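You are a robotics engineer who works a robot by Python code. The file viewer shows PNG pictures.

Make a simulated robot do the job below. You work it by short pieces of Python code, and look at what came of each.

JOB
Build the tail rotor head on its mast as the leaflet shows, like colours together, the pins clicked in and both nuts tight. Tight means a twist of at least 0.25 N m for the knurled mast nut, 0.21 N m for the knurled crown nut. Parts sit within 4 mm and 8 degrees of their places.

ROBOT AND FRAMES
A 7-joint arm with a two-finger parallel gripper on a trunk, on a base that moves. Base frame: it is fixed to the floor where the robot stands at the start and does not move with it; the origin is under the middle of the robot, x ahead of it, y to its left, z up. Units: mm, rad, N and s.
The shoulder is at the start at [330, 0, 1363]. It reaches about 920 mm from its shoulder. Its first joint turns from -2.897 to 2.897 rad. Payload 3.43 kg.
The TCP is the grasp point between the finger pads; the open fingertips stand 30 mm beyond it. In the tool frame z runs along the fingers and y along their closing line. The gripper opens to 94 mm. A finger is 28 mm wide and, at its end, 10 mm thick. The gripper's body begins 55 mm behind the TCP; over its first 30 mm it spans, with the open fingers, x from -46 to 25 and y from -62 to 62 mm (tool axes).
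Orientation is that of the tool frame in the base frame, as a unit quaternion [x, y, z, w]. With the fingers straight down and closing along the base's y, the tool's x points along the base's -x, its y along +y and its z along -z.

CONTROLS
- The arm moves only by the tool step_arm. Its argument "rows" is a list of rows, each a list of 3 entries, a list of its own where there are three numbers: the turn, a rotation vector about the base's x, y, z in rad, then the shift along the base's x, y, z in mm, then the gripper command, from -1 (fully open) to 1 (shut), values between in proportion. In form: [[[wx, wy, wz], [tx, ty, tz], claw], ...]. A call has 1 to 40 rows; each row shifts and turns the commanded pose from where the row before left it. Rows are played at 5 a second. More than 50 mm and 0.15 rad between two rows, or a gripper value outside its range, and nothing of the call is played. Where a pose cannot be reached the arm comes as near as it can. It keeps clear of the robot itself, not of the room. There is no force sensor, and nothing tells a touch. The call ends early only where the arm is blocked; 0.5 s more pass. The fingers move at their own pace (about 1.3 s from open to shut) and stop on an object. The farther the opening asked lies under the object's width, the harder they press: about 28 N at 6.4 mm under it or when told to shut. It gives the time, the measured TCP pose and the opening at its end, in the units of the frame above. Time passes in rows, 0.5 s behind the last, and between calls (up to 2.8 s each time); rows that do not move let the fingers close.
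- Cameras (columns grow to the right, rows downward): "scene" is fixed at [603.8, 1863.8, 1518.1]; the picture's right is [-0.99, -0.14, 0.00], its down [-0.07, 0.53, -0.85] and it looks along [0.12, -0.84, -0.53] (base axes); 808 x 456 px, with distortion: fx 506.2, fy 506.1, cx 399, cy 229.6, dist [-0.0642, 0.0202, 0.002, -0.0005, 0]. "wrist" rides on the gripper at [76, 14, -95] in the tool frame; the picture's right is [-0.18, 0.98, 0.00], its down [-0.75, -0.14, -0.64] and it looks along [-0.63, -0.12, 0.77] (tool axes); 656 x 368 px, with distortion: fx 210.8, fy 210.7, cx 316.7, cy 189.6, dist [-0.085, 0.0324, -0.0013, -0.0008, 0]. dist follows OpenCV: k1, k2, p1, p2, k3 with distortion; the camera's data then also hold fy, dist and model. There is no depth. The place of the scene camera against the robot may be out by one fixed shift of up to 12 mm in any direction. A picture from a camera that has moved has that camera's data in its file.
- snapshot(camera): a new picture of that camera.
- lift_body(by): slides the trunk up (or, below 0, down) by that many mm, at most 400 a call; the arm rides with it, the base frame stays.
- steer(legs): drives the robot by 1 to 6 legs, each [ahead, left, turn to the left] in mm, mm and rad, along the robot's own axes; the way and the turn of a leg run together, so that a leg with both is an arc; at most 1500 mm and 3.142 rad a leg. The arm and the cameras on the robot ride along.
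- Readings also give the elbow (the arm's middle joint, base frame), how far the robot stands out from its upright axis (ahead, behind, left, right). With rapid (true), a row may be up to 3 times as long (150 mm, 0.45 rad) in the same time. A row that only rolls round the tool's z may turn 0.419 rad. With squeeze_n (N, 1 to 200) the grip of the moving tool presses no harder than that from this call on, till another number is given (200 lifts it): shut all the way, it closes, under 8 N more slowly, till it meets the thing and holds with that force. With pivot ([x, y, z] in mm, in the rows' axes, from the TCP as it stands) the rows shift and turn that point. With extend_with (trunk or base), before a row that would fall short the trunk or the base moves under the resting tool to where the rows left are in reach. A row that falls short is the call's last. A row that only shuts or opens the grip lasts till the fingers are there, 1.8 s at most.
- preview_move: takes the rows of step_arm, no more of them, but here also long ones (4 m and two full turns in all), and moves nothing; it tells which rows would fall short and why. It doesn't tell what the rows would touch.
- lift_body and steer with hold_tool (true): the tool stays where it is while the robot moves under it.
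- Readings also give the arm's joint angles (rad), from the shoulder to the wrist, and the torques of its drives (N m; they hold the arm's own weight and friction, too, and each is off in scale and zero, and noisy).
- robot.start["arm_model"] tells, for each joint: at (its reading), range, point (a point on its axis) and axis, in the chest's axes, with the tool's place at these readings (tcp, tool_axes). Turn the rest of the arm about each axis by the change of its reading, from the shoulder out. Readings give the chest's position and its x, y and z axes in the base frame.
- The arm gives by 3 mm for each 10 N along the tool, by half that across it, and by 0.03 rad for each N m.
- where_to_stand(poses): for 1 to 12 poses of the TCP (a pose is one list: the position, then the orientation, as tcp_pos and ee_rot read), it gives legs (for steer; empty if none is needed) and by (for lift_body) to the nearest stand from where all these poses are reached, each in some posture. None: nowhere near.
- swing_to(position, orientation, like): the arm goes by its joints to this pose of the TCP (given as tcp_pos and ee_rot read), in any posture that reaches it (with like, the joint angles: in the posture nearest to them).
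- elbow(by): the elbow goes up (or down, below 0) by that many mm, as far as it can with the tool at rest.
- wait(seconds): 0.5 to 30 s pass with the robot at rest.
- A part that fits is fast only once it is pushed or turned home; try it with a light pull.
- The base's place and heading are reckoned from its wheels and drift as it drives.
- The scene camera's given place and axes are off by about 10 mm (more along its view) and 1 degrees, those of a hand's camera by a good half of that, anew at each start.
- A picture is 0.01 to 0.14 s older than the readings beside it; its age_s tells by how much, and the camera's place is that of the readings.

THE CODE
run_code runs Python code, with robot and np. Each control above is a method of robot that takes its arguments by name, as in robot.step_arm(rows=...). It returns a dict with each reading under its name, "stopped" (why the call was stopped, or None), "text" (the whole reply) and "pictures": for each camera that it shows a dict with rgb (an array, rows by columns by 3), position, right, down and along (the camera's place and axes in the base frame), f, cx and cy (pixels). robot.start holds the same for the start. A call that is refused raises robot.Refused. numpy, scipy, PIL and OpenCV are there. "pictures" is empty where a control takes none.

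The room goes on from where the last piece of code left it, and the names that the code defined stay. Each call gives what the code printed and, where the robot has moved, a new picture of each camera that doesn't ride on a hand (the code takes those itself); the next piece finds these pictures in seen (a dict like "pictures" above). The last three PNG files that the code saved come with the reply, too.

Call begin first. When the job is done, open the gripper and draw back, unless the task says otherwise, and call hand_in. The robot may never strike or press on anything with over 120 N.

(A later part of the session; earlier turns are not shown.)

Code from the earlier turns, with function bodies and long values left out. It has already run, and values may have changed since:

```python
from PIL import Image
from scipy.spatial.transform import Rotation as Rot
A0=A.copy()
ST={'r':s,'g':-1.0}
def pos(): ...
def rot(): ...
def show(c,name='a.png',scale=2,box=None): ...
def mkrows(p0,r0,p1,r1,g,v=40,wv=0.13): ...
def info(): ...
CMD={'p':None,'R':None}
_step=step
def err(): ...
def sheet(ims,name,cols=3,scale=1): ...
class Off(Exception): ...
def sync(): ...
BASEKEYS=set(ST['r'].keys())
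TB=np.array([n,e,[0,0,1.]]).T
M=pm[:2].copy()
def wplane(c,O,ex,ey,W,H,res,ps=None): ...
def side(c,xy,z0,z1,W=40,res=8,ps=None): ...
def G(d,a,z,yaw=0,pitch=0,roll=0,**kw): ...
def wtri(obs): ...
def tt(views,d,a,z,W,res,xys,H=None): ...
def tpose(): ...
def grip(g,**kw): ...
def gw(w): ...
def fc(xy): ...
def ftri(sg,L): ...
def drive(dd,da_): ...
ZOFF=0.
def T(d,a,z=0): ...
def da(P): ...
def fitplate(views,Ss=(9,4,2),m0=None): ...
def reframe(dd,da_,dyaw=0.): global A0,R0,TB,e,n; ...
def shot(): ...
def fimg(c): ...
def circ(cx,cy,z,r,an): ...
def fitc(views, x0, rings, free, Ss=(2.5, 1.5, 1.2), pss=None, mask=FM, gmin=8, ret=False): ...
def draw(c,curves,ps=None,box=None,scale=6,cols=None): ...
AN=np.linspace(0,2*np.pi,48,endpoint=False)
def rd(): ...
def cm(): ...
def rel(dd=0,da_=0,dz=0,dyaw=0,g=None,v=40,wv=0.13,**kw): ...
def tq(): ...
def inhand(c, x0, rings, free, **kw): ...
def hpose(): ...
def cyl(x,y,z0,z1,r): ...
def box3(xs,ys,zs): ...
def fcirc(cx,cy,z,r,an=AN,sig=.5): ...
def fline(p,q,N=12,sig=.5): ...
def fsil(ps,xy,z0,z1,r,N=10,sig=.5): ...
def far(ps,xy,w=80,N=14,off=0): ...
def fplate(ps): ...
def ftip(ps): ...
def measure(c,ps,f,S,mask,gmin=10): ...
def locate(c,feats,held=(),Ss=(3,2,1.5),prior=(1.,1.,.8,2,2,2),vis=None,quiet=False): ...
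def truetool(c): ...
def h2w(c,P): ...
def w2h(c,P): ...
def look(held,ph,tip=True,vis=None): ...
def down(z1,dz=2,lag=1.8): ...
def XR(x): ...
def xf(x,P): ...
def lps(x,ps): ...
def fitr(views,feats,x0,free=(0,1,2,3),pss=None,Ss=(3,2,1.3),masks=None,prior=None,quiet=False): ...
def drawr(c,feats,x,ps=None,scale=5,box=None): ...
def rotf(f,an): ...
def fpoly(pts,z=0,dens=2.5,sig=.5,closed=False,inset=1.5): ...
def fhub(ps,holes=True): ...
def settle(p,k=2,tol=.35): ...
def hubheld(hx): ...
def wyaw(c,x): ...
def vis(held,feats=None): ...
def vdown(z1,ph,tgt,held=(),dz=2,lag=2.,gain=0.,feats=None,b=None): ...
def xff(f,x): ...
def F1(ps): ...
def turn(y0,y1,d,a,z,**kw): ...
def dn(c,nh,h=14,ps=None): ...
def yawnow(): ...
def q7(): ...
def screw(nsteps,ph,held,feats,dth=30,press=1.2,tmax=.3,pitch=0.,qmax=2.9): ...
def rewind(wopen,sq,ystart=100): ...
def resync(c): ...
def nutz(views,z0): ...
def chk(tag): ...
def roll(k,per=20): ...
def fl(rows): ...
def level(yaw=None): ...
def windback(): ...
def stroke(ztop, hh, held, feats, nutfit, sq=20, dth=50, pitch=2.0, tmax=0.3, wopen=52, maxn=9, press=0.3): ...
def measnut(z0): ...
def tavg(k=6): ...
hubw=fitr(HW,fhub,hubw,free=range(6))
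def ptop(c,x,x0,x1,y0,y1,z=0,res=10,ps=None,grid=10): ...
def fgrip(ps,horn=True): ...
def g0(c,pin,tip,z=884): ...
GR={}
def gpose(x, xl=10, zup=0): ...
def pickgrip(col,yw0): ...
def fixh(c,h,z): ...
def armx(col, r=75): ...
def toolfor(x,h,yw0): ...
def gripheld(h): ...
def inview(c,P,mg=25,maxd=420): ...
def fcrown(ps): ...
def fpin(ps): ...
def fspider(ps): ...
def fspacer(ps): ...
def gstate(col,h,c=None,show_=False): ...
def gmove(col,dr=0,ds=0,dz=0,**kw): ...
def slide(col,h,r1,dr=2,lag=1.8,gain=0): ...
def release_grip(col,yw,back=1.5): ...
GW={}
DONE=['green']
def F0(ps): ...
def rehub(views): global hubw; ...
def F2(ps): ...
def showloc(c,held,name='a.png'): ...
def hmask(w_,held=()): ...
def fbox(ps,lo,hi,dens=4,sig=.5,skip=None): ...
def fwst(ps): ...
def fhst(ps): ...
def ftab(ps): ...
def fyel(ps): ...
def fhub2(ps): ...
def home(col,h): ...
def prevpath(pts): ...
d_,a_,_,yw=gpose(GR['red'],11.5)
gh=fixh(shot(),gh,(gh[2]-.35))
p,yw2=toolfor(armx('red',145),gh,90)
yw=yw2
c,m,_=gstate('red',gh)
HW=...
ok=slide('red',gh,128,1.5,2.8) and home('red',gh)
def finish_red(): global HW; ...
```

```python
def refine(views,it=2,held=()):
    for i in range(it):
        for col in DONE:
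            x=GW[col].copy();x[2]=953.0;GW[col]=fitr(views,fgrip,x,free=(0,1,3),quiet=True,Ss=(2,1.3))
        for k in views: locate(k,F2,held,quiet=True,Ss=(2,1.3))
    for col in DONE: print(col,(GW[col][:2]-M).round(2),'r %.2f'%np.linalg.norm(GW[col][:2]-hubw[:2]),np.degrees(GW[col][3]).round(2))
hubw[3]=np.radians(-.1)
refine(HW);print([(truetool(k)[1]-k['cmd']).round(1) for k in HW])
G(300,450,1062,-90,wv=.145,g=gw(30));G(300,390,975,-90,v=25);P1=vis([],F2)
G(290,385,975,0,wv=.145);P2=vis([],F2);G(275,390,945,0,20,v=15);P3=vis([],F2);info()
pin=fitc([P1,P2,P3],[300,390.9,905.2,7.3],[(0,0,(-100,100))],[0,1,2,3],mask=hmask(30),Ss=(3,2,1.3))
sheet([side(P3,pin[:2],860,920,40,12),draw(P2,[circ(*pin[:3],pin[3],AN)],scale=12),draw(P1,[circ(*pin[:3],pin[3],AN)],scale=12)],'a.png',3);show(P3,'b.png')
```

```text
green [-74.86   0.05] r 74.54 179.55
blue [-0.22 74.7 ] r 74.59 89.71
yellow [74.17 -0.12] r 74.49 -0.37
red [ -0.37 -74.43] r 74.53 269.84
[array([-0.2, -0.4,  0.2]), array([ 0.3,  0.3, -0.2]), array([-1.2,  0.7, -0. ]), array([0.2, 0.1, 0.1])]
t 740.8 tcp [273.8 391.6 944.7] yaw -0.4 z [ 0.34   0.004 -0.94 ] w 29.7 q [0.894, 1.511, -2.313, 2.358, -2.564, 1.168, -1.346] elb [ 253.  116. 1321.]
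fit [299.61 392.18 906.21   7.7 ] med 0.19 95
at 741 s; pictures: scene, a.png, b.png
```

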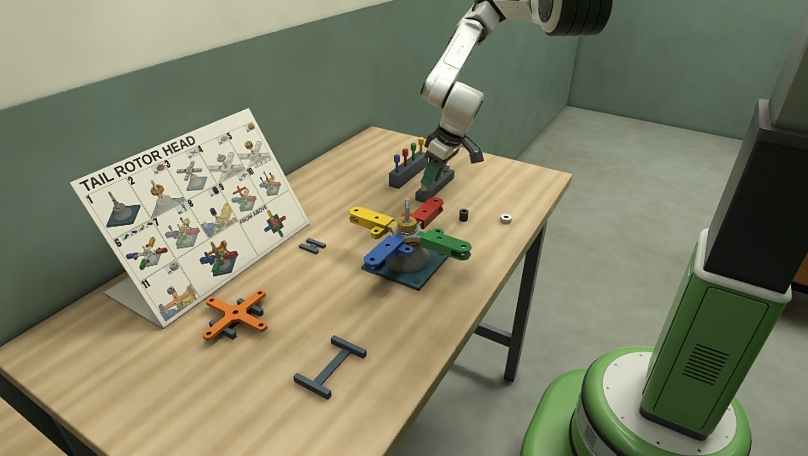

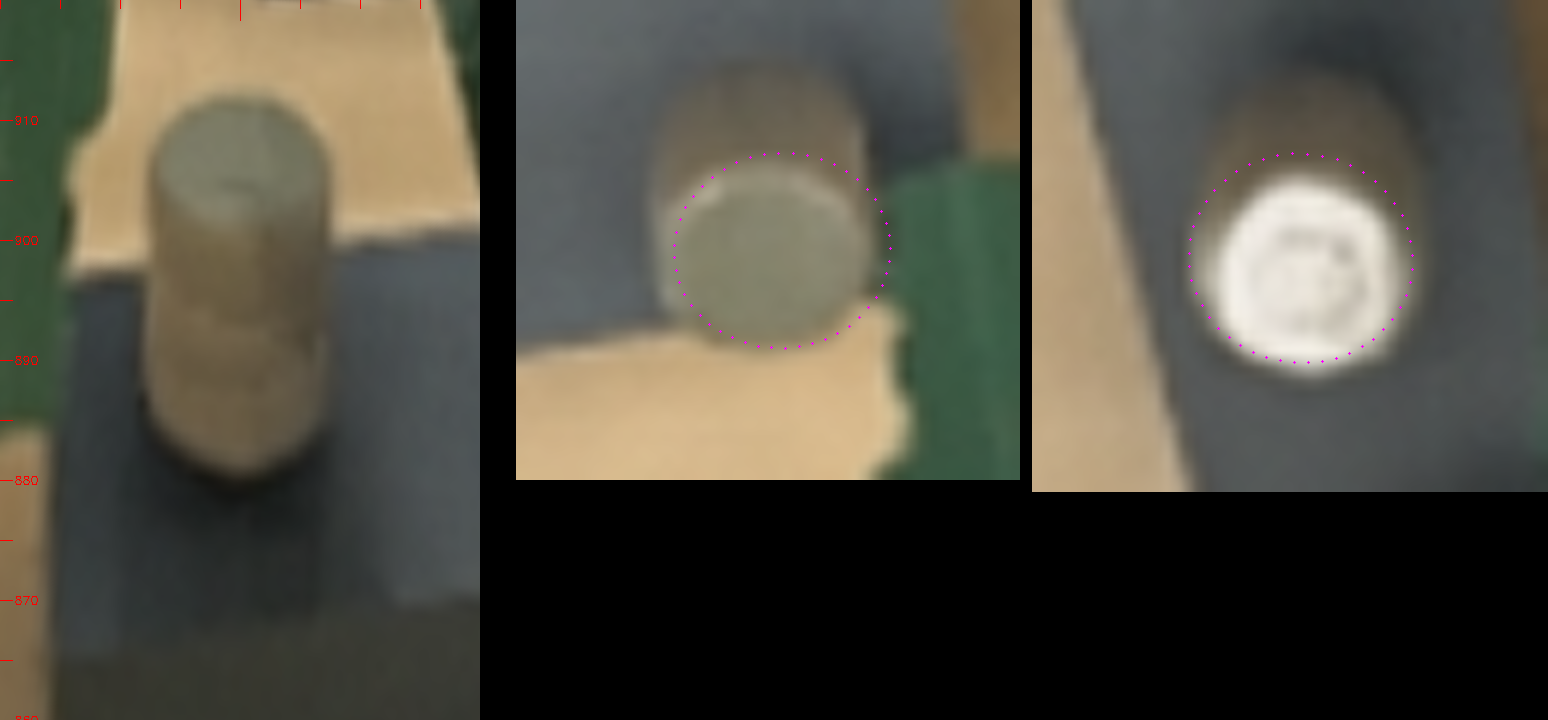

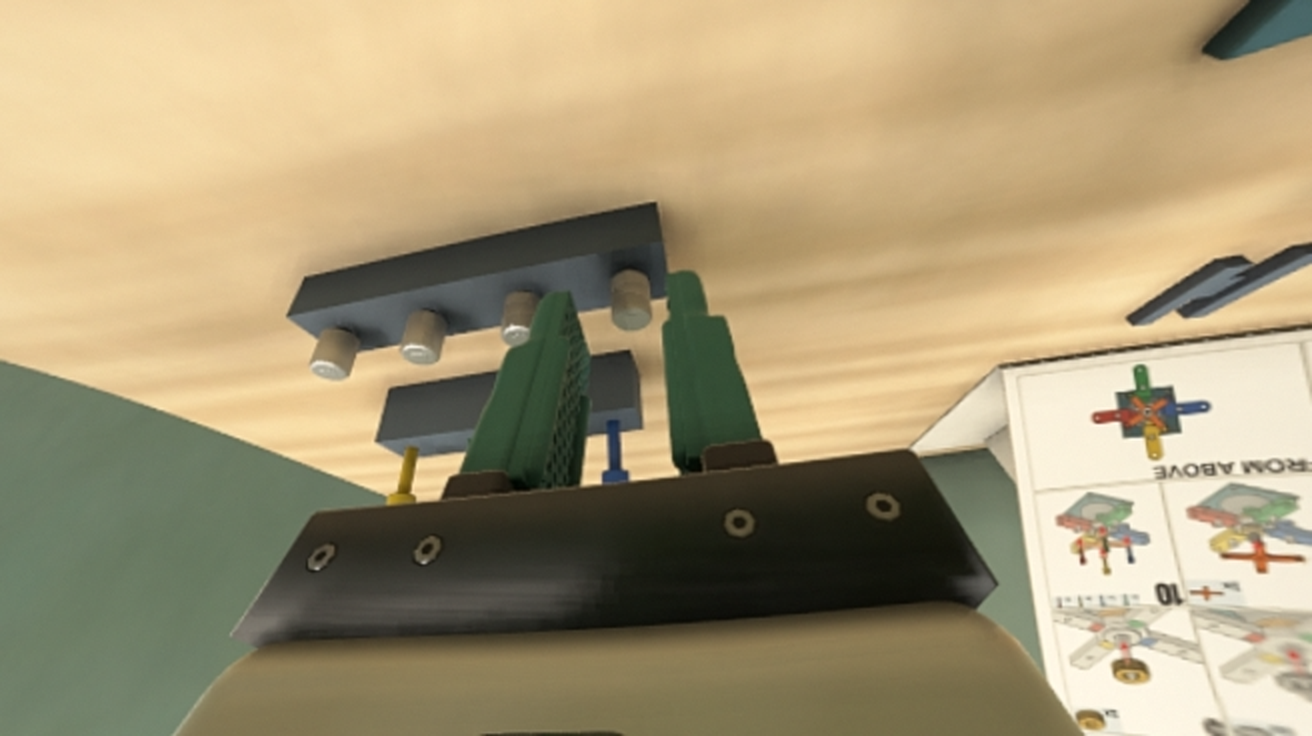

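```python
def fpinh(ps): return [fcirc(0,0,-.5,7.3,far(ps,(0,0),75,14),.4)]+fsil(ps,(0,0),-16,-3,7.5,5,.5)
def pickpin(d,a,ztop=905.7,yaw=-90,feats=None,sq=200,zup=12.3,lift=45,wo=28):
    feats=feats or fpinh
    G(d,a,ztop+45,yaw,g=gw(wo),v=20,wv=.145);c=shot();x=fitr([c],feats,[d,a,ztop],free=(0,1),Ss=(4,2,1.3))
    G(x[0],x[1],ztop+zup,yaw,v=8);c=shot();h=fitr([c],feats,[0,0,-zup],free=(0,1),pss=[hpose()],Ss=(4,2,1.3))
    if abs(h[1]-.4)>.7 or abs(h[0])>2:
        v=Rot.from_rotvec([0,0,np.radians(yaw)]).apply([h[0],h[1]-.4,0]);rel(v[0],v[1],0)
        c=shot();h=fitr([c],feats,[0,0,-zup],free=(0,1),pss=[hpose()],Ss=(4,2,1.3))
    print('w',grip(1,squeeze_n=sq),'z',ztop-rd()[2],tq());cg=shot()
    rel(dz=6,v=3);print(tq(),rd()-cm());rel(dz=lift-6,v=6);c2=shot();print(ST['r']['width'])
    return c,cg,c2
G(280,390,975,0,0)
cs=pickpin(299.6,391.8)
sheet([k['rgb'][95:215,265:365] for k in cs],'a.png',3,5.3)
```

```text
fit [299.04 390.84 905.7 ] [0. 0. 0.] med 0.22 n 18
fit [  0.52   1.74 -12.3 ] [0. 0. 0.] med 0.14 n 17
fit [  0.44   0.04 -12.3 ] [0. 0. 0.] med 0.26 n 17
w 14.3 z -12.899999999999977 [ 0.91 14.26  9.1   5.21  1.04  0.2   0.03]
[ 1.   14.72  9.56  5.39  1.13  0.21  0.08] [ 0.642  0.77  -0.179]
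14.3
at 750 s; pictures: scene, a.png
```

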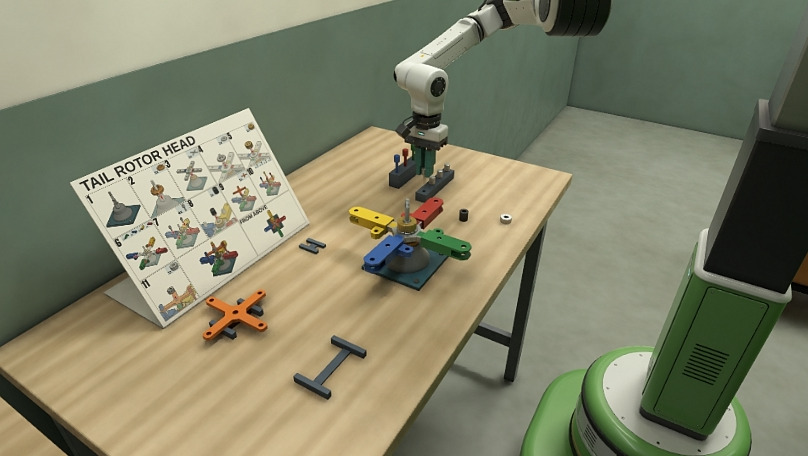

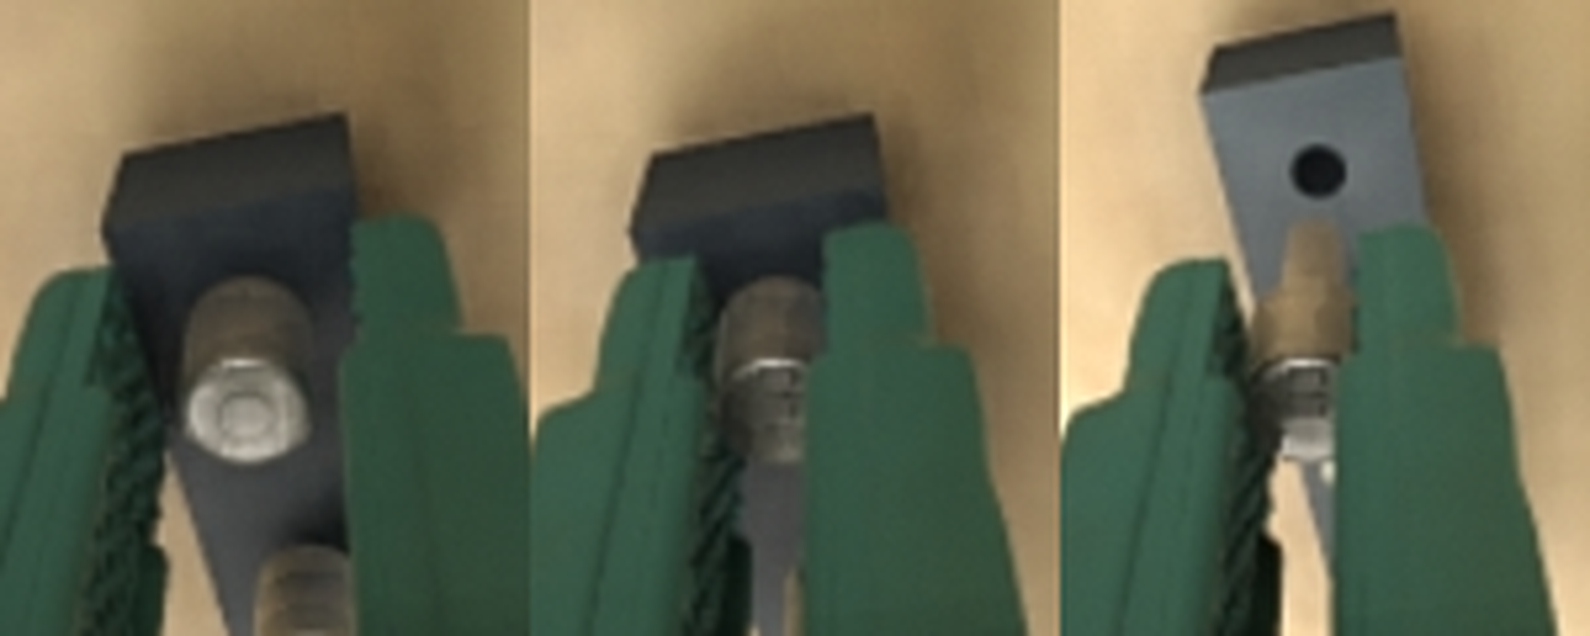

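```python
G(300,420,1090,-60,v=25,wv=.14);G(260,620,1090,0,v=25);hp_=GW['green']
G(hp_[0]-.5,hp_[1]-.4,1090,0,v=25);G(hp_[0]-.5,hp_[1]-.4,1022,0,v=12)
pheld=[cyl(.4,.4,-12,-31,8),cyl(.4,.4,-31,-58,4.5)]
c=vis(pheld,F2);print(truetool(c)[1]-cm(),w2h(c,hp_[:3]))
sheet([side(k,(.4,.4),-70,0,30,12,hpose()) for k in (c,cs[2])],'a.png',2);show(c,'b.png',8,[270,80,370,200])
```

```text
[-1.085 -0.334 -0.4  ] [  1.903   0.617 -68.573]
at 758 s; pictures: scene, a.png, b.png
```

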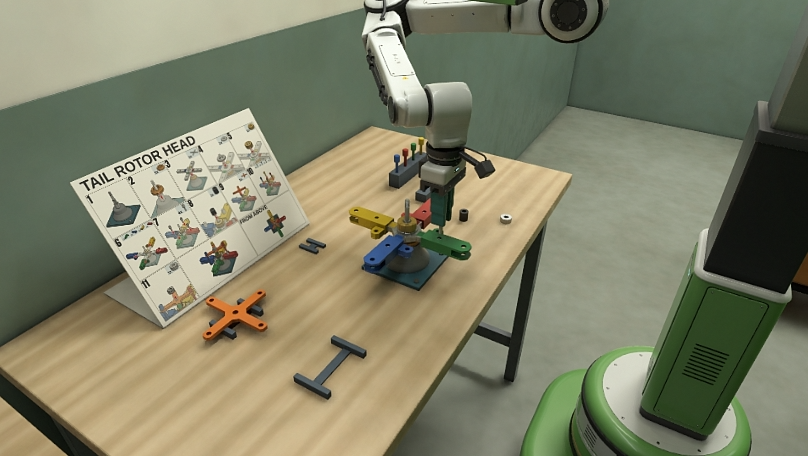

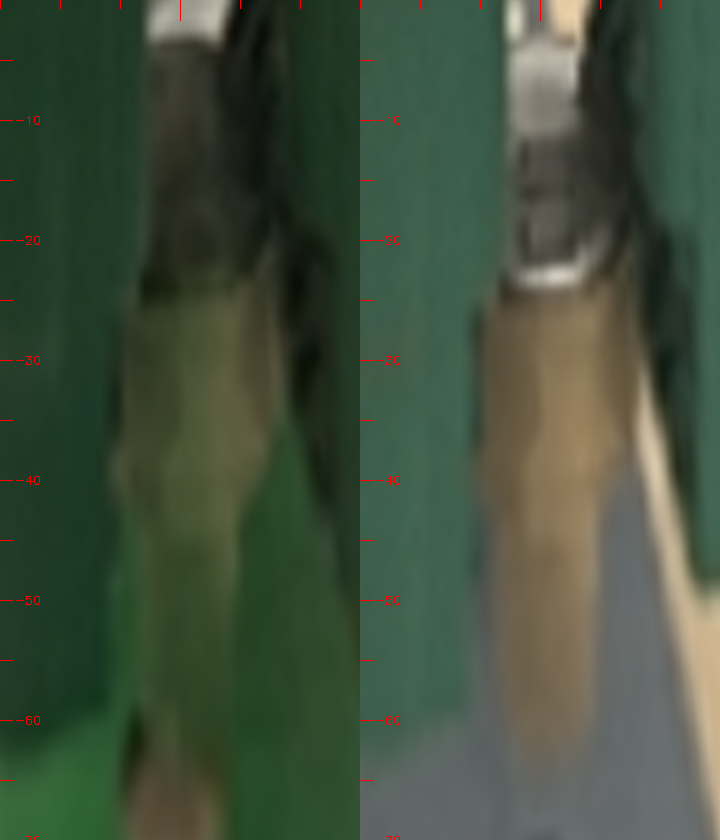

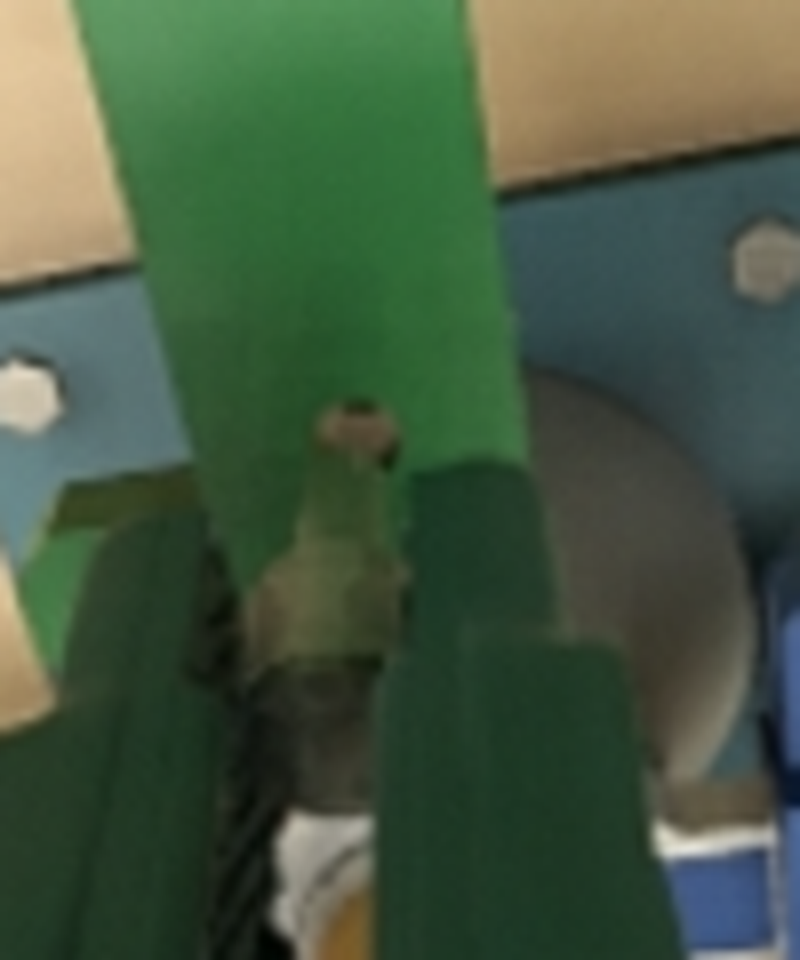

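```python
def center(ph,tgt,held,feats=None,tol=.35,k=4,dz=-.6):
    for i in range(k):
        c=vis(held,feats or F2);P=h2w(c,ph);er=np.array(tgt)-P[:2];print('err',er.round(2),'z %.1f'%P[2],(truetool(c)[1]-cm()).round(1))
        if np.abs(er).max()<tol: break
        if i<k-1: rel(*(er*(.9 if i==0 else .6)),dz)
    return c
ph=np.array([-.3,-.3,-57]);tg=GW['green'][:2]
center(ph,tg,pheld,k=2,dz=-7);center(ph,tg,pheld)
c=vdown(1003,ph,tg,pheld,dz=1.5,feats=F2,lag=1.6,b=0)
show(c,'b.png',8,[270,80,370,200])
```

```text
err [2.16 0.92] z 964.6 [-1.1 -0.3 -0.4]
err [ 0.08 -1.41] z 957.6 [-1.   1.2 -0.4]
err [ 0.07 -1.42] z 957.6 [-1.   1.3 -0.4]
err [0.15 0.47] z 957.2 [-1.1  0.6 -0.2]
err [-0.04  0.45] z 956.6 [-1.1  0.4 -0.1]
err [-0.26  0.33] z 956.2 [-0.8  0.1  0. ]
cmd 1011.7 part [  0.49  -0.25 954.66] vis-cmd [-0.6  0.2 -0. ] rd-cmd [-1.   0.1 -0.1] [ 0.89 13.64  9.82  4.23  0.92  0.13] 14.3
cmd 1010.2 part [  0.76   0.01 953.96] vis-cmd [-0.3  0.5  0.8] rd-cmd [0.  0.7 0.8] [ 1.65 13.35  9.62  3.67  1.02  0.03] 14.3
cmd 1008.7 part [  1.53  -0.68 952.21] vis-cmd [ 0.5 -0.2  0.5] rd-cmd [ 0.7 -0.3  0.7] [ 1.41 13.76 10.05  4.07  1.07  0.16] 14.3
cmd 1007.2 part [  0.73  -1.22 950.77] vis-cmd [-0.4 -0.7  0.6] rd-cmd [-1.1 -1.1 -1. ] [ 0.8  13.95  9.2   3.76  1.15  0.08] 14.3
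cmd 1005.7 part [  0.54  -0.73 949.69] vis-cmd [-0.5 -0.3  1. ] rd-cmd [-0.6  0.3  0.5] [ 1.91 12.9   9.82  4.    1.09  0.41] 14.3
cmd 1004.2 part [  0.5   -0.64 947.76] vis-cmd [-0.5 -0.2  0.6] rd-cmd [-0.3 -0.3  0. ] [ 0.8  13.99  9.24  3.23  1.    0.31] 14.3
cmd 1003.0 part [  0.59  -0.52 946.19] vis-cmd [-0.4 -0.1  0.2] rd-cmd [-1.4 -0.3  1.3] [ 1.23 13.59  9.85  3.08  1.    0.41] 14.3
at 763 s; pictures: scene, b.png
```

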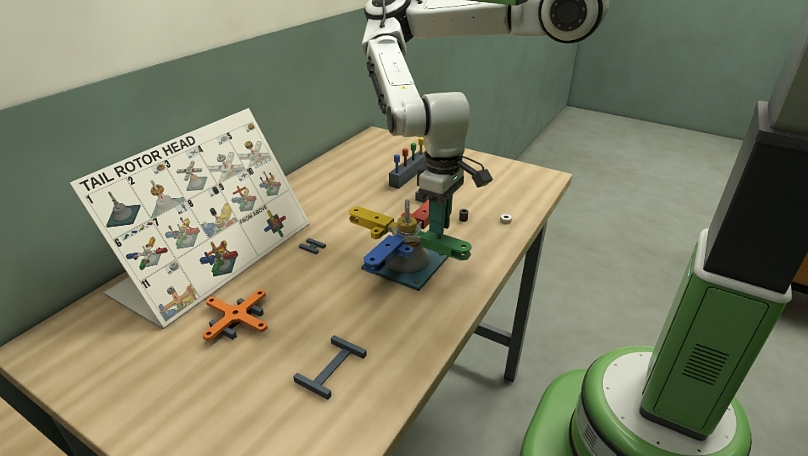

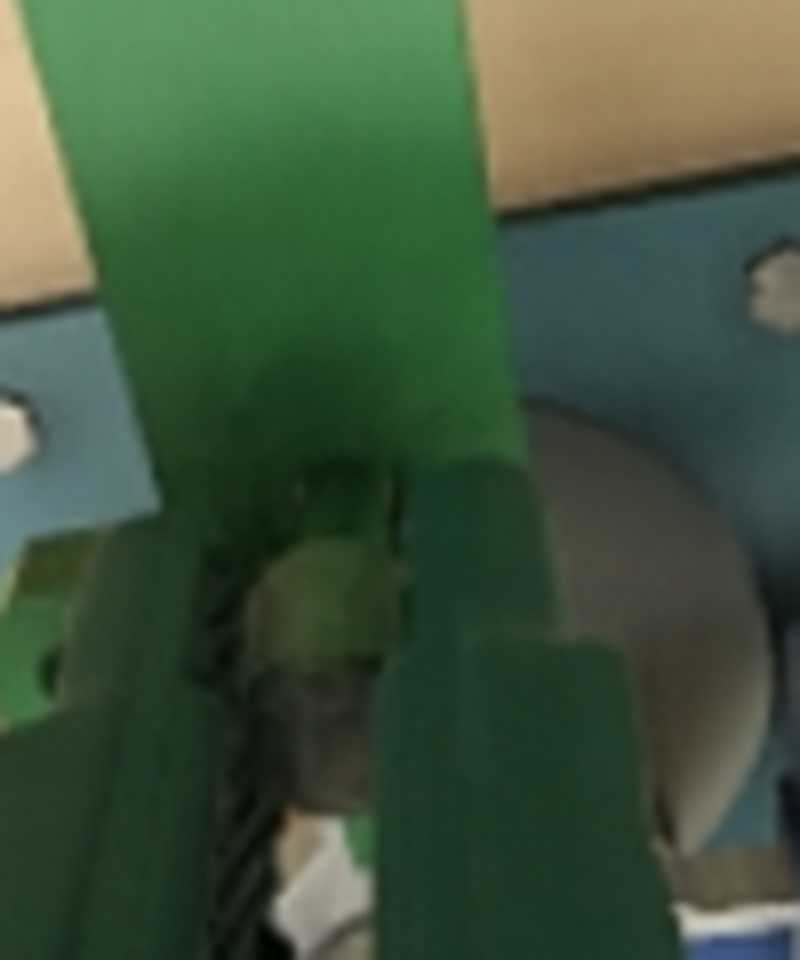

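```python
c=vdown(991,ph,tg,pheld,dz=3,feats=F2,lag=1.8,b=0)
c=vdown(980,ph,tg,pheld,dz=1,feats=F2,lag=3.2,b=0)
show(c,'b.png',8,[270,80,370,200])
```

```text
cmd 1000.0 part [  0.13  -0.18 944.09] vis-cmd [-0.8  0.2  1.1] rd-cmd [-1.   0.9  0.2] [ 1.71 14.18  8.66  3.54  0.81  0.4 ] 14.3
cmd 997.0 part [  0.07  -0.16 941.74] vis-cmd [-0.9  0.3  1.8] rd-cmd [-1.1  0.1  1.2] [ 1.42 14.19  8.78  2.63  0.63  0.19] 14.3
cmd 994.0 part [  0.06  -0.2  937.68] vis-cmd [-0.9  0.1  0.7] rd-cmd [-0.9  0.1  0.7] [ 1.89 13.64  8.45  3.06  0.74  0.63] 14.3
cmd 991.0 part [  0.09  -0.2  935.63] vis-cmd [-0.8  0.1  1.6] rd-cmd [ 0.5 -0.4  0.6] [ 1.37 13.48  7.78  3.18  0.76  0.72] 14.3
cmd 990.0 part [  0.07  -0.23 935.14] vis-cmd [-0.9  0.3  2.2] rd-cmd [ 0.4 -0.2  1.2] [ 1.24 13.23  8.25  2.46  0.69  0.22] 14.3
cmd 989.0 part [  0.05  -0.21 934.38] vis-cmd [-1.   0.3  2.4] rd-cmd [-0.7  1.2  1.2] [ 0.75 12.74  8.33  3.28  0.46  0.05] 14.3
cmd 988.0 part [  0.07  -0.23 934.35] vis-cmd [-1.   0.3  3.4] rd-cmd [-0.7  1.2  2.2] [ 1.04 13.1   7.83  3.29  0.48 -0.03] 14.3
BLOCKED
at 767 s; pictures: scene, b.png
```

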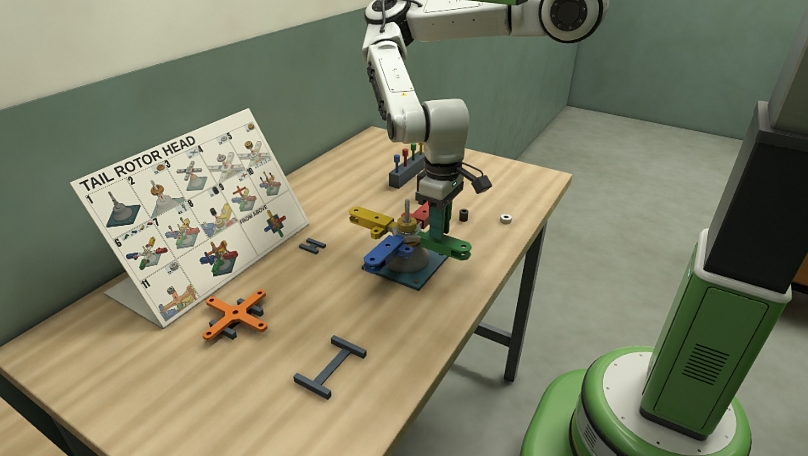

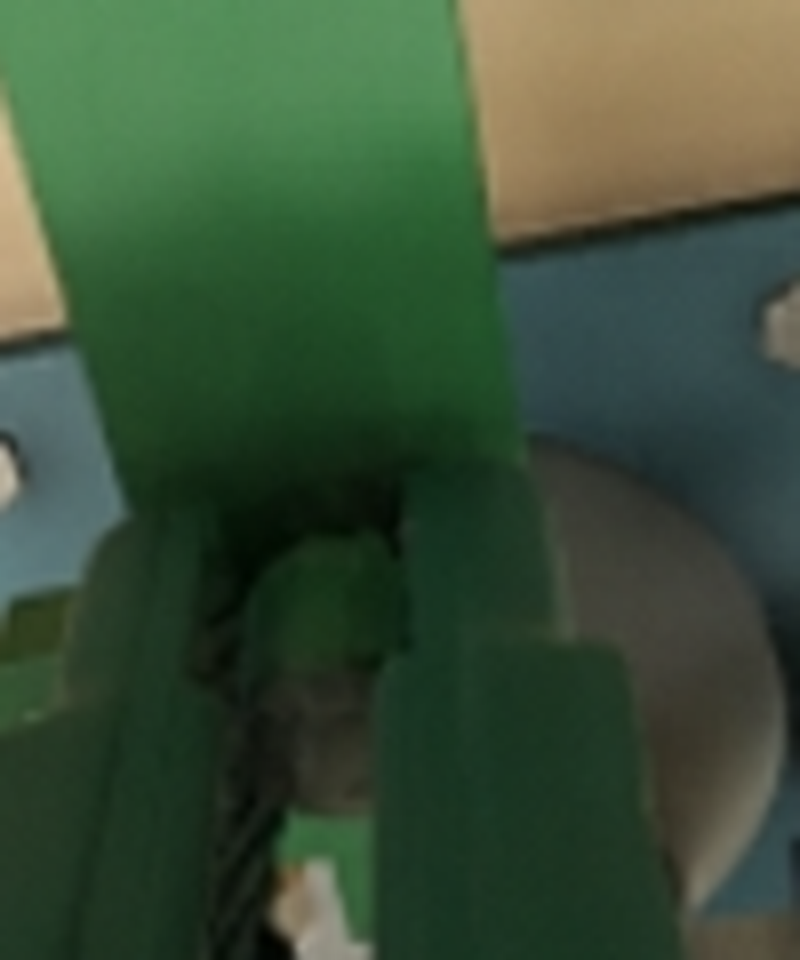

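```python
def step(rows,check=True,tol=12,**kw):
    rows=fl(rows)
    if check:
        t=robot.preview_move(rows=rows)['text']
        if not t.startswith('every row is in reach'): raise Off('preview: '+t)
    r=_step(rows,**kw)
    for x in rows:
        CMD['p']=CMD['p']+np.array(x[1],float);CMD['R']=Rot.from_rotvec(x[0])*CMD['R']
    ex=set(r.keys())-BASEKEYS-{"joints allow a turn about the tool's z of"}
    if ex: print('EXTRA',{k:r[k] for k in ex})
    if r['stopped']:
        print(r['text']);err();sync();raise Off('stopped')
    if np.linalg.norm(pos()-CMD['p'])>tol or (rot()*CMD['R'].inv()).magnitude()>0.06:
        print(r['text']);err();raise Off('off')
    return r
rel(-.5,.4,0);c=vis(pheld,F2);print(h2w(c,ph)-[*tg,0],tq())
c=vdown(979,ph,tg,pheld,dz=1,feats=F2,lag=6,b=0)
show(c,'b.png',8,[270,80,370,200])
```

```text
[  0.058  -0.225 934.344] [ 0.75 12.96  7.77  3.4   0.43  0.04 -0.03]
cmd 987.0 part [  0.08  -0.21 933.97] vis-cmd [-0.5 -0.1  4. ] rd-cmd [-0.2  0.7  2.8] [ 1.18 12.63  7.48  2.39  0.42  0.09] 14.3
cmd 986.0 part [  0.11  -0.23 933.29] vis-cmd [-0.4 -0.1  4.3] rd-cmd [0.2 0.8 3.4] [ 0.73 12.61  6.83  2.41  0.25  0.02] 14.3
cmd 985.0 part [  0.08  -0.21 931.5 ] vis-cmd [-0.4 -0.1  3.5] rd-cmd [-0.8  0.7  3. ] [ 0.79 12.76  7.66  2.6   0.42  0.01] 14.3
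cmd 984.0 part [  0.07  -0.2  930.83] vis-cmd [-0.5 -0.1  3.9] rd-cmd [-0.4 -0.3  5. ] [ 1.08 12.82  7.77  2.12  0.39  0.11] 14.3
cmd 983.0 part [  0.11  -0.22 929.2 ] vis-cmd [-0.4 -0.1  3.2] rd-cmd [-0.4  0.9  2.9] [ 1.48 13.1   7.42  2.34  0.33  0.17] 14.3
cmd 982.0 part [  0.09  -0.25 928.42] vis-cmd [-0.4 -0.2  3.4] rd-cmd [-1.  -0.4  2.9] [ 1.18 12.92  6.94  2.5   0.36  0.13] 14.3
cmd 981.0 part [  0.12  -0.25 927.63] vis-cmd [-0.4 -0.2  3.7] rd-cmd [-1.7 -0.8  4.3] [ 0.88 13.18  7.56  2.18  0.29  0.16] 14.3
cmd 980.0 part [  0.14  -0.22 926.93] vis-cmd [-0.4 -0.2  4. ] rd-cmd [-1.3 -0.6  4.3] [ 1.08 12.78  7.74  2.54  0.32  0.33] 14.3
cmd 979.0 part [  0.09  -0.25 924.99] vis-cmd [-0.5 -0.2  3. ] rd-cmd [-0.5 -0.4  3.4] [ 0.58 13.07  7.82  2.43  0.34  0.41] 14.3
at 772 s; pictures: scene, b.png
```

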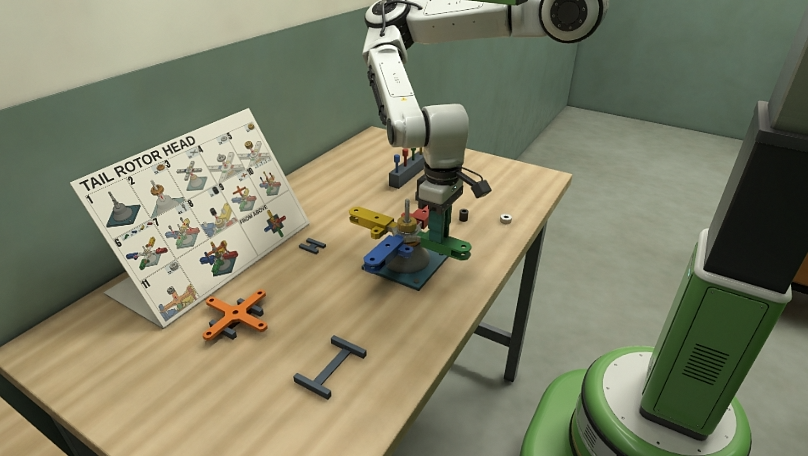

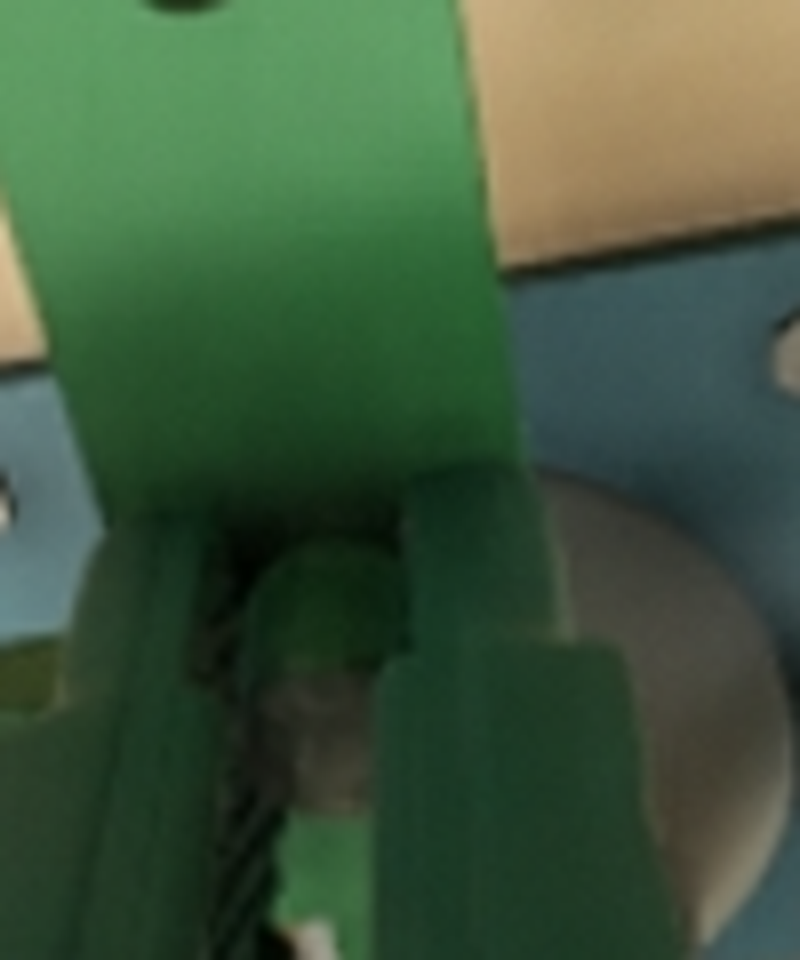

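```python
c=vdown(975,ph,tg,pheld,dz=1,feats=F2,lag=5.5,b=0);ca=c
zt_=truetool(c)[1][2];rel(dz=zt_-cm()[2]+.3);grip(gw(30));rel(dz=25,v=8);c=vis([],F2)
x=fitr([c],fpinh,[*tg,969],free=(2,));
G(tg[0]-35,tg[1],1000,0,28,v=10);c2=vis([],F2);x=fitr([c2],fpinh,[*tg,969],free=(2,));x=fitr([c,c2],fpinh,[*tg,969],free=(0,1,2))
sheet([side(c2,tg,925,985,40,12),ca['rgb'][80:200,270:370].repeat(6,0).repeat(6,1)],'a.png',2);show(c2,'b.png')
```

```text
cmd 978.0 part [  0.09  -0.26 924.97] vis-cmd [-0.5 -0.2  4. ] rd-cmd [-0.5 -0.4  4.4] [ 1.01 13.47  7.17  2.7   0.3   0.28] 14.3
cmd 977.0 part [  0.1   -0.28 924.95] vis-cmd [-0.5 -0.2  5. ] rd-cmd [-0.5 -0.4  5.3] [ 1.06 13.2   6.25  2.38  0.13  0.26] 14.3
cmd 976.0 part [  0.14  -0.29 924.9 ] vis-cmd [-0.5 -0.2  5.9] rd-cmd [-0.5 -0.4  6.3] [ 1.06 12.12  5.54  1.44 -0.06  0.17] 14.3
BLOCKED
fit [124.36 653.67 972.21] [0. 0. 0.] med 0.27 n 18
fit [124.36 653.67 971.89] [0. 0. 0.] med 0.27 n 22
fit [124.51 653.5  971.84] [0. 0. 0.] med 0.23 n 40
at 778 s; pictures: scene, a.png, b.png
```

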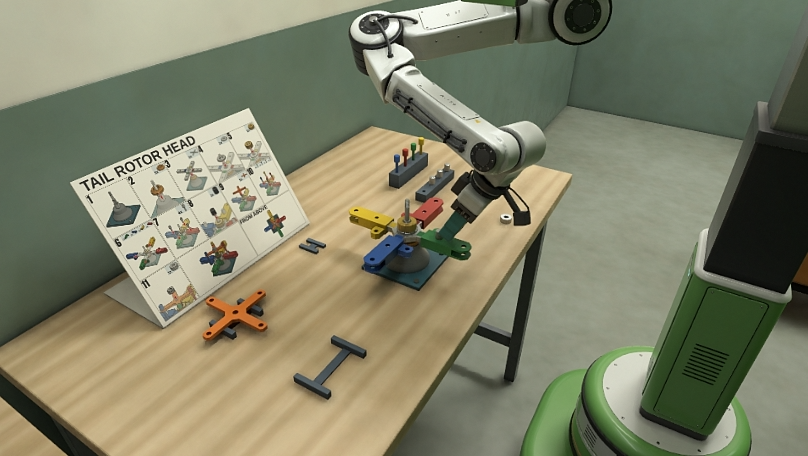

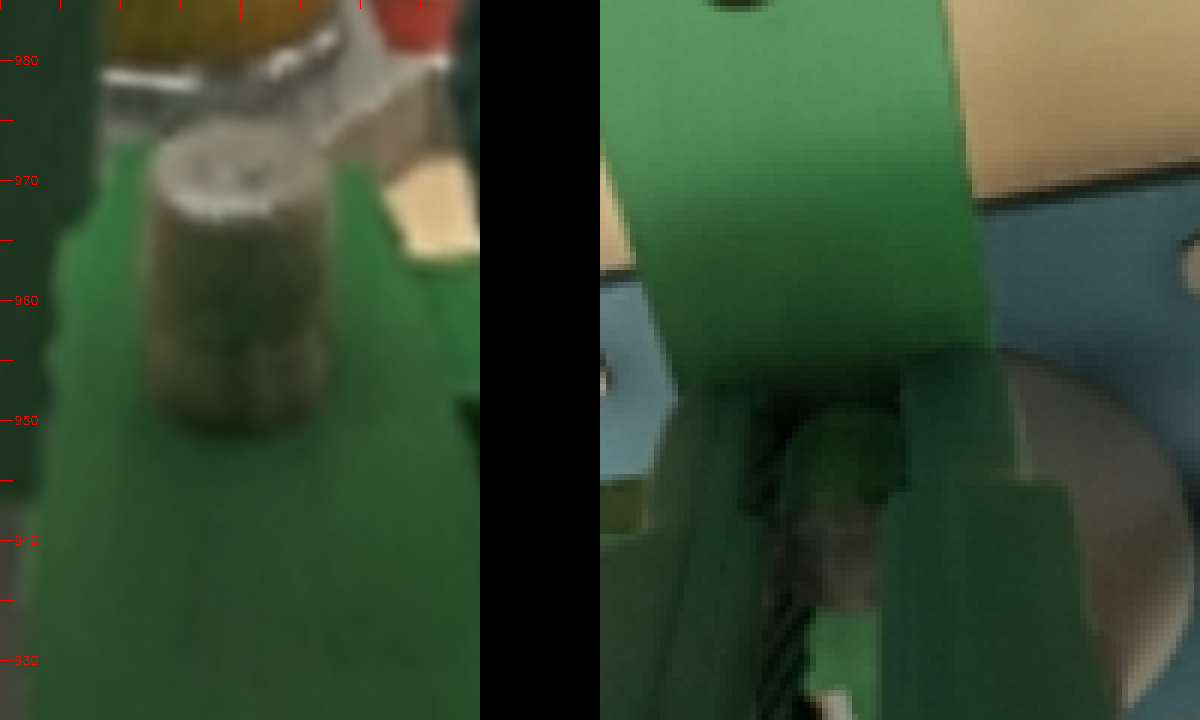

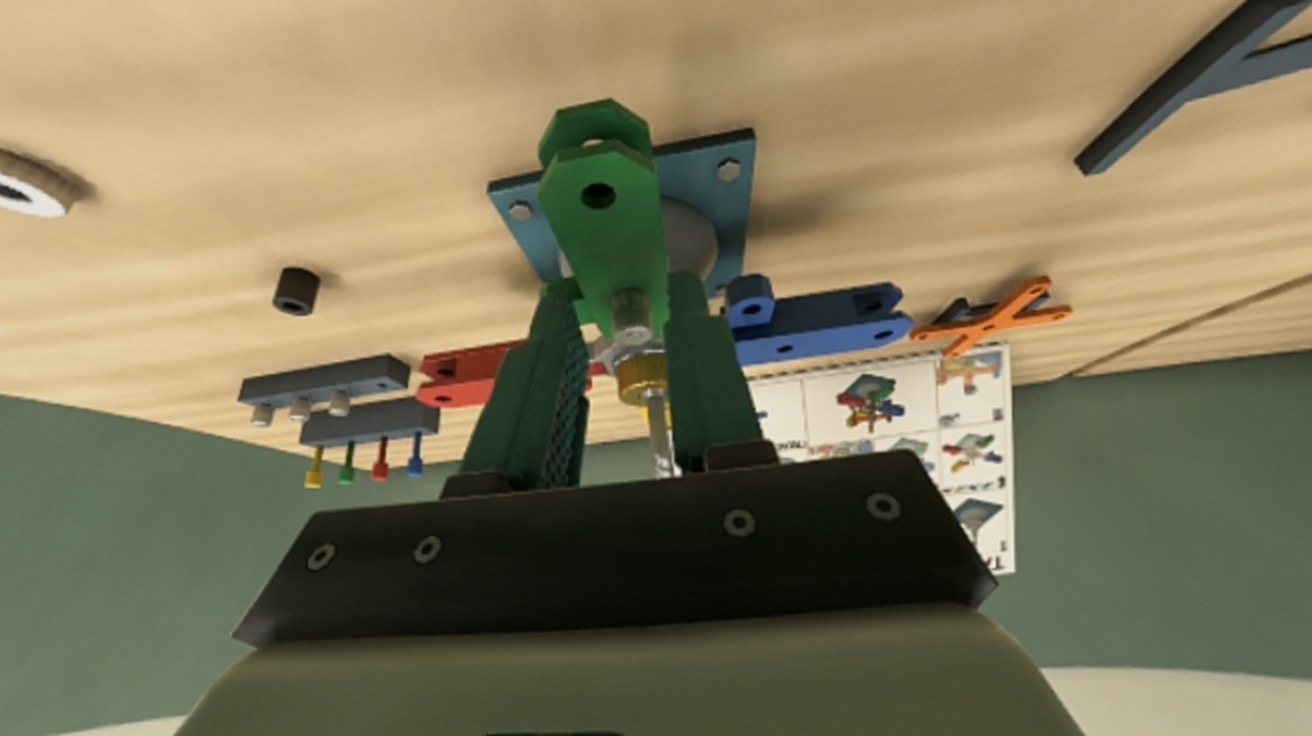

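```python
import inspect
n=TB[:,0].copy();e=TB[:,1].copy();print(n,e,A0,ZOFF)
print(cm(),rd());info()
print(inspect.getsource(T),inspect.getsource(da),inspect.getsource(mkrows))
```

```text
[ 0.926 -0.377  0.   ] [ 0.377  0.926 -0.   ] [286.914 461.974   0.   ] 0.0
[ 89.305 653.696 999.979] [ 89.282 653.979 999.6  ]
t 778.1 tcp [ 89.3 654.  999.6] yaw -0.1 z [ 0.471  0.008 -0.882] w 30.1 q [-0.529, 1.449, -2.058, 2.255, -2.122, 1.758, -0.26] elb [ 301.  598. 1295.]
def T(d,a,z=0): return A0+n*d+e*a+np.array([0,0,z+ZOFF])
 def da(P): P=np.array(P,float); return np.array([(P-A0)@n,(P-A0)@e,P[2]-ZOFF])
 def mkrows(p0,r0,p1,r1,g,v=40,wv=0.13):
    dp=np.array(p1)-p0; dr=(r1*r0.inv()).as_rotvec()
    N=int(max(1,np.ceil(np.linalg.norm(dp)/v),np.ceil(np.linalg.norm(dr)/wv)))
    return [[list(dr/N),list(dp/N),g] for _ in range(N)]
at 778 s; pictures: none, as the robot has not moved
```

```python
rel(dz=55,v=15)
G(110,653.6,1075,0,v=20)
c=vis([],F2);info();show(c,'a.png',2)
print(c['dl'].round(2))
```

```text
t 780.6 tcp [ 109.3  652.8 1074.6] yaw -0.1 z [-0.     0.002 -1.   ] w 30.1 q [-0.113, 1.593, -1.894, 2.279, -1.77, 1.311, -0.724] elb [ 362.  461. 1371.]
[ 0.79 -0.73  1.21  0.2   3.3   0.18]
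at 781 s; pictures: scene, a.png
```

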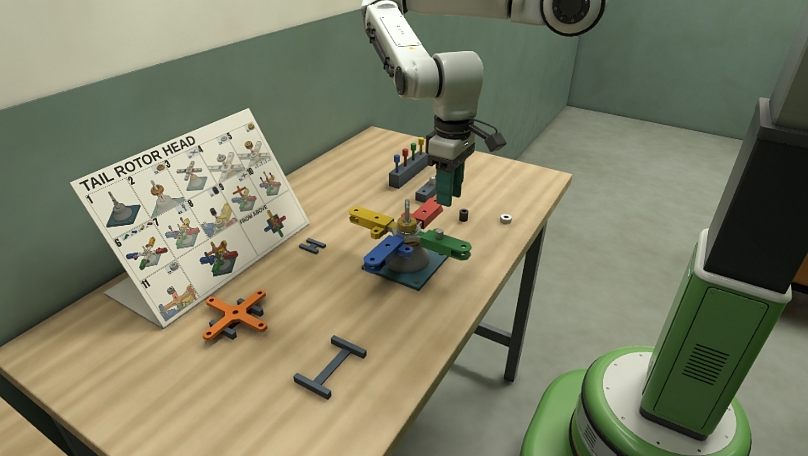

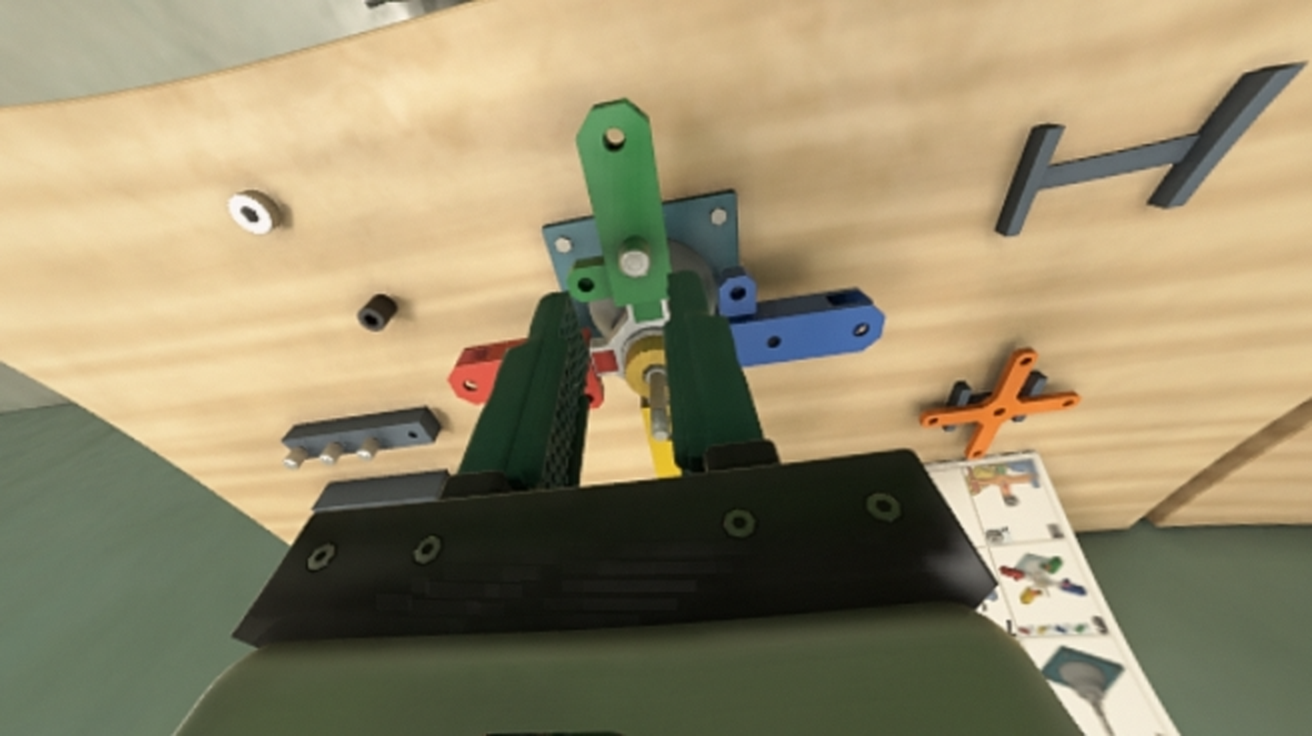

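```python
def press(xy,yaw,z0=1004,z1=990,lag=5.,dz=1.5,held=()):
    G(xy[0],xy[1],z0+12,yaw,g=1,v=12);grip(1);G(xy[0],xy[1],z0,yaw,v=6)
    c=vis(held,F2);p=truetool(c)[1];b=p[2]-cm()[2];t0=tq();print('b',b.round(2),(p[:2]-xy).round(1))
    while cm()[2]>z1:
        rel(dz=-dz);c=vis(held,F2);p=truetool(c)[1];l=p[2]-cm()[2]-b
        print('cmd %.1f vis %.2f lag %.1f'%(cm()[2],p[2],l),(rd()-cm()).round(1),(tq()-t0).round(1))
        if l>lag: break
    rel(dz=z0+15-cm()[2],v=8)
    return c
c=press(GW['green'][:2],0,lag=7);show(c,'a.png',2)
```

```text
b -0.81 [-0.4  0.2]
cmd 1002.5 vis 1001.91 lag 0.2 [-1.   0.9 -2. ] [-0.7  0.7  1.3 -0.3 -0.   0.  -0.2]
cmd 1001.0 vis 1000.63 lag 0.5 [-1.3  0.3 -1.3] [-0.3  1.2  0.9  0.3  0.1 -0.  -0. ]
cmd 999.5 vis 1000.58 lag 1.9 [-1.6  0.2  0.1] [-0.7  0.  -0.3  0.3 -0.  -0.1 -0.1]
cmd 998.0 vis 1000.13 lag 3.0 [-1.3  0.2  1.2] [-0.3 -0.8 -0.9 -1.  -0.3 -0.3 -0.1]
cmd 996.5 vis 1000.11 lag 4.4 [-1.4  0.2  2.7] [-0.3 -2.5 -1.3  0.4 -0.3 -0.3 -0.1]
cmd 995.0 vis 1000.07 lag 5.9 [-1.4  0.2  4.2] [-1.2 -4.2 -3.  -1.  -0.5 -0.5 -0. ]
cmd 993.5 vis 1000.08 lag 7.4 [-1.4  0.2  5.6] [ 0.1 -2.5 -3.  -2.2 -0.9 -0.4 -0.1]
at 788 s; pictures: scene, a.png
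```

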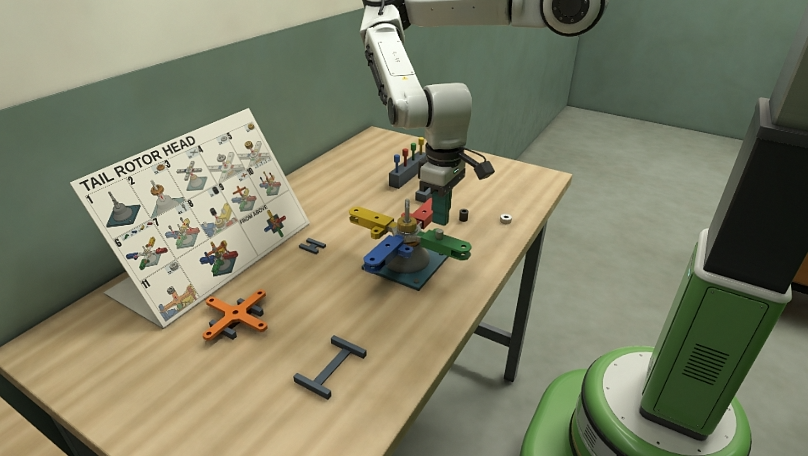

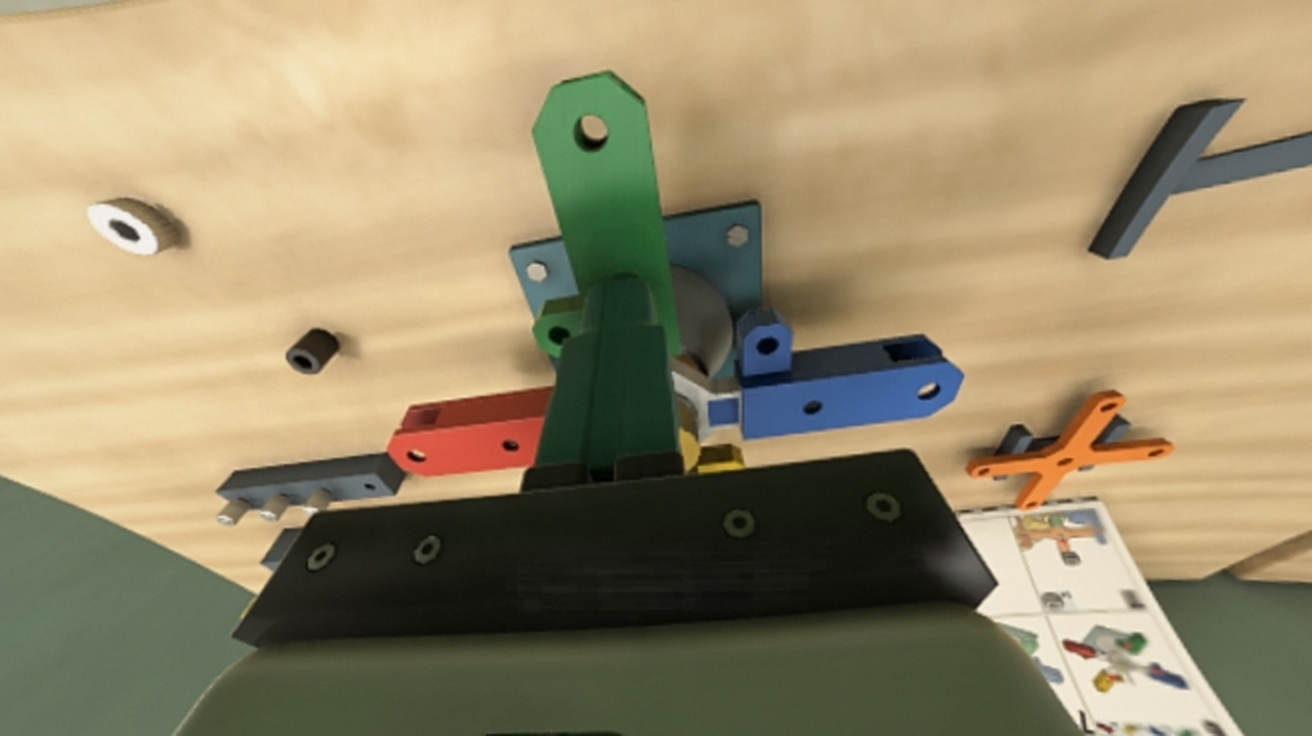

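```python
c=press(GW['green'][:2]+[-28,0],0,z0=985,z1=975,lag=3.2)
```

```text
b 0.13 [-0.6  0.4]
cmd 983.5 vis 983.93 lag 0.3 [-1.6  1.  -2. ] [-0.9  0.1  0.3 -1.1 -0.2  0.   0.1]
cmd 982.0 vis 982.30 lag 0.2 [-1.6 -0.5  0.7] [-0.4 -0.4 -0.3 -0.8 -0.2 -0.2 -0. ]
cmd 980.5 vis 982.11 lag 1.5 [-1.3 -0.5  2. ] [-0.   0.5 -1.8 -0.3 -0.3  0.3  0.1]
cmd 979.0 vis 982.05 lag 2.9 [-1.3 -0.5  3.4] [-0.9 -0.9 -0.7 -1.7 -0.4  0.   0.1]
cmd 977.5 vis 982.00 lag 4.4 [-1.3 -0.5  4.9] [-1.7 -1.7 -2.7 -2.8 -0.9 -0.2  0.1]
at 794 s; pictures: scene
```

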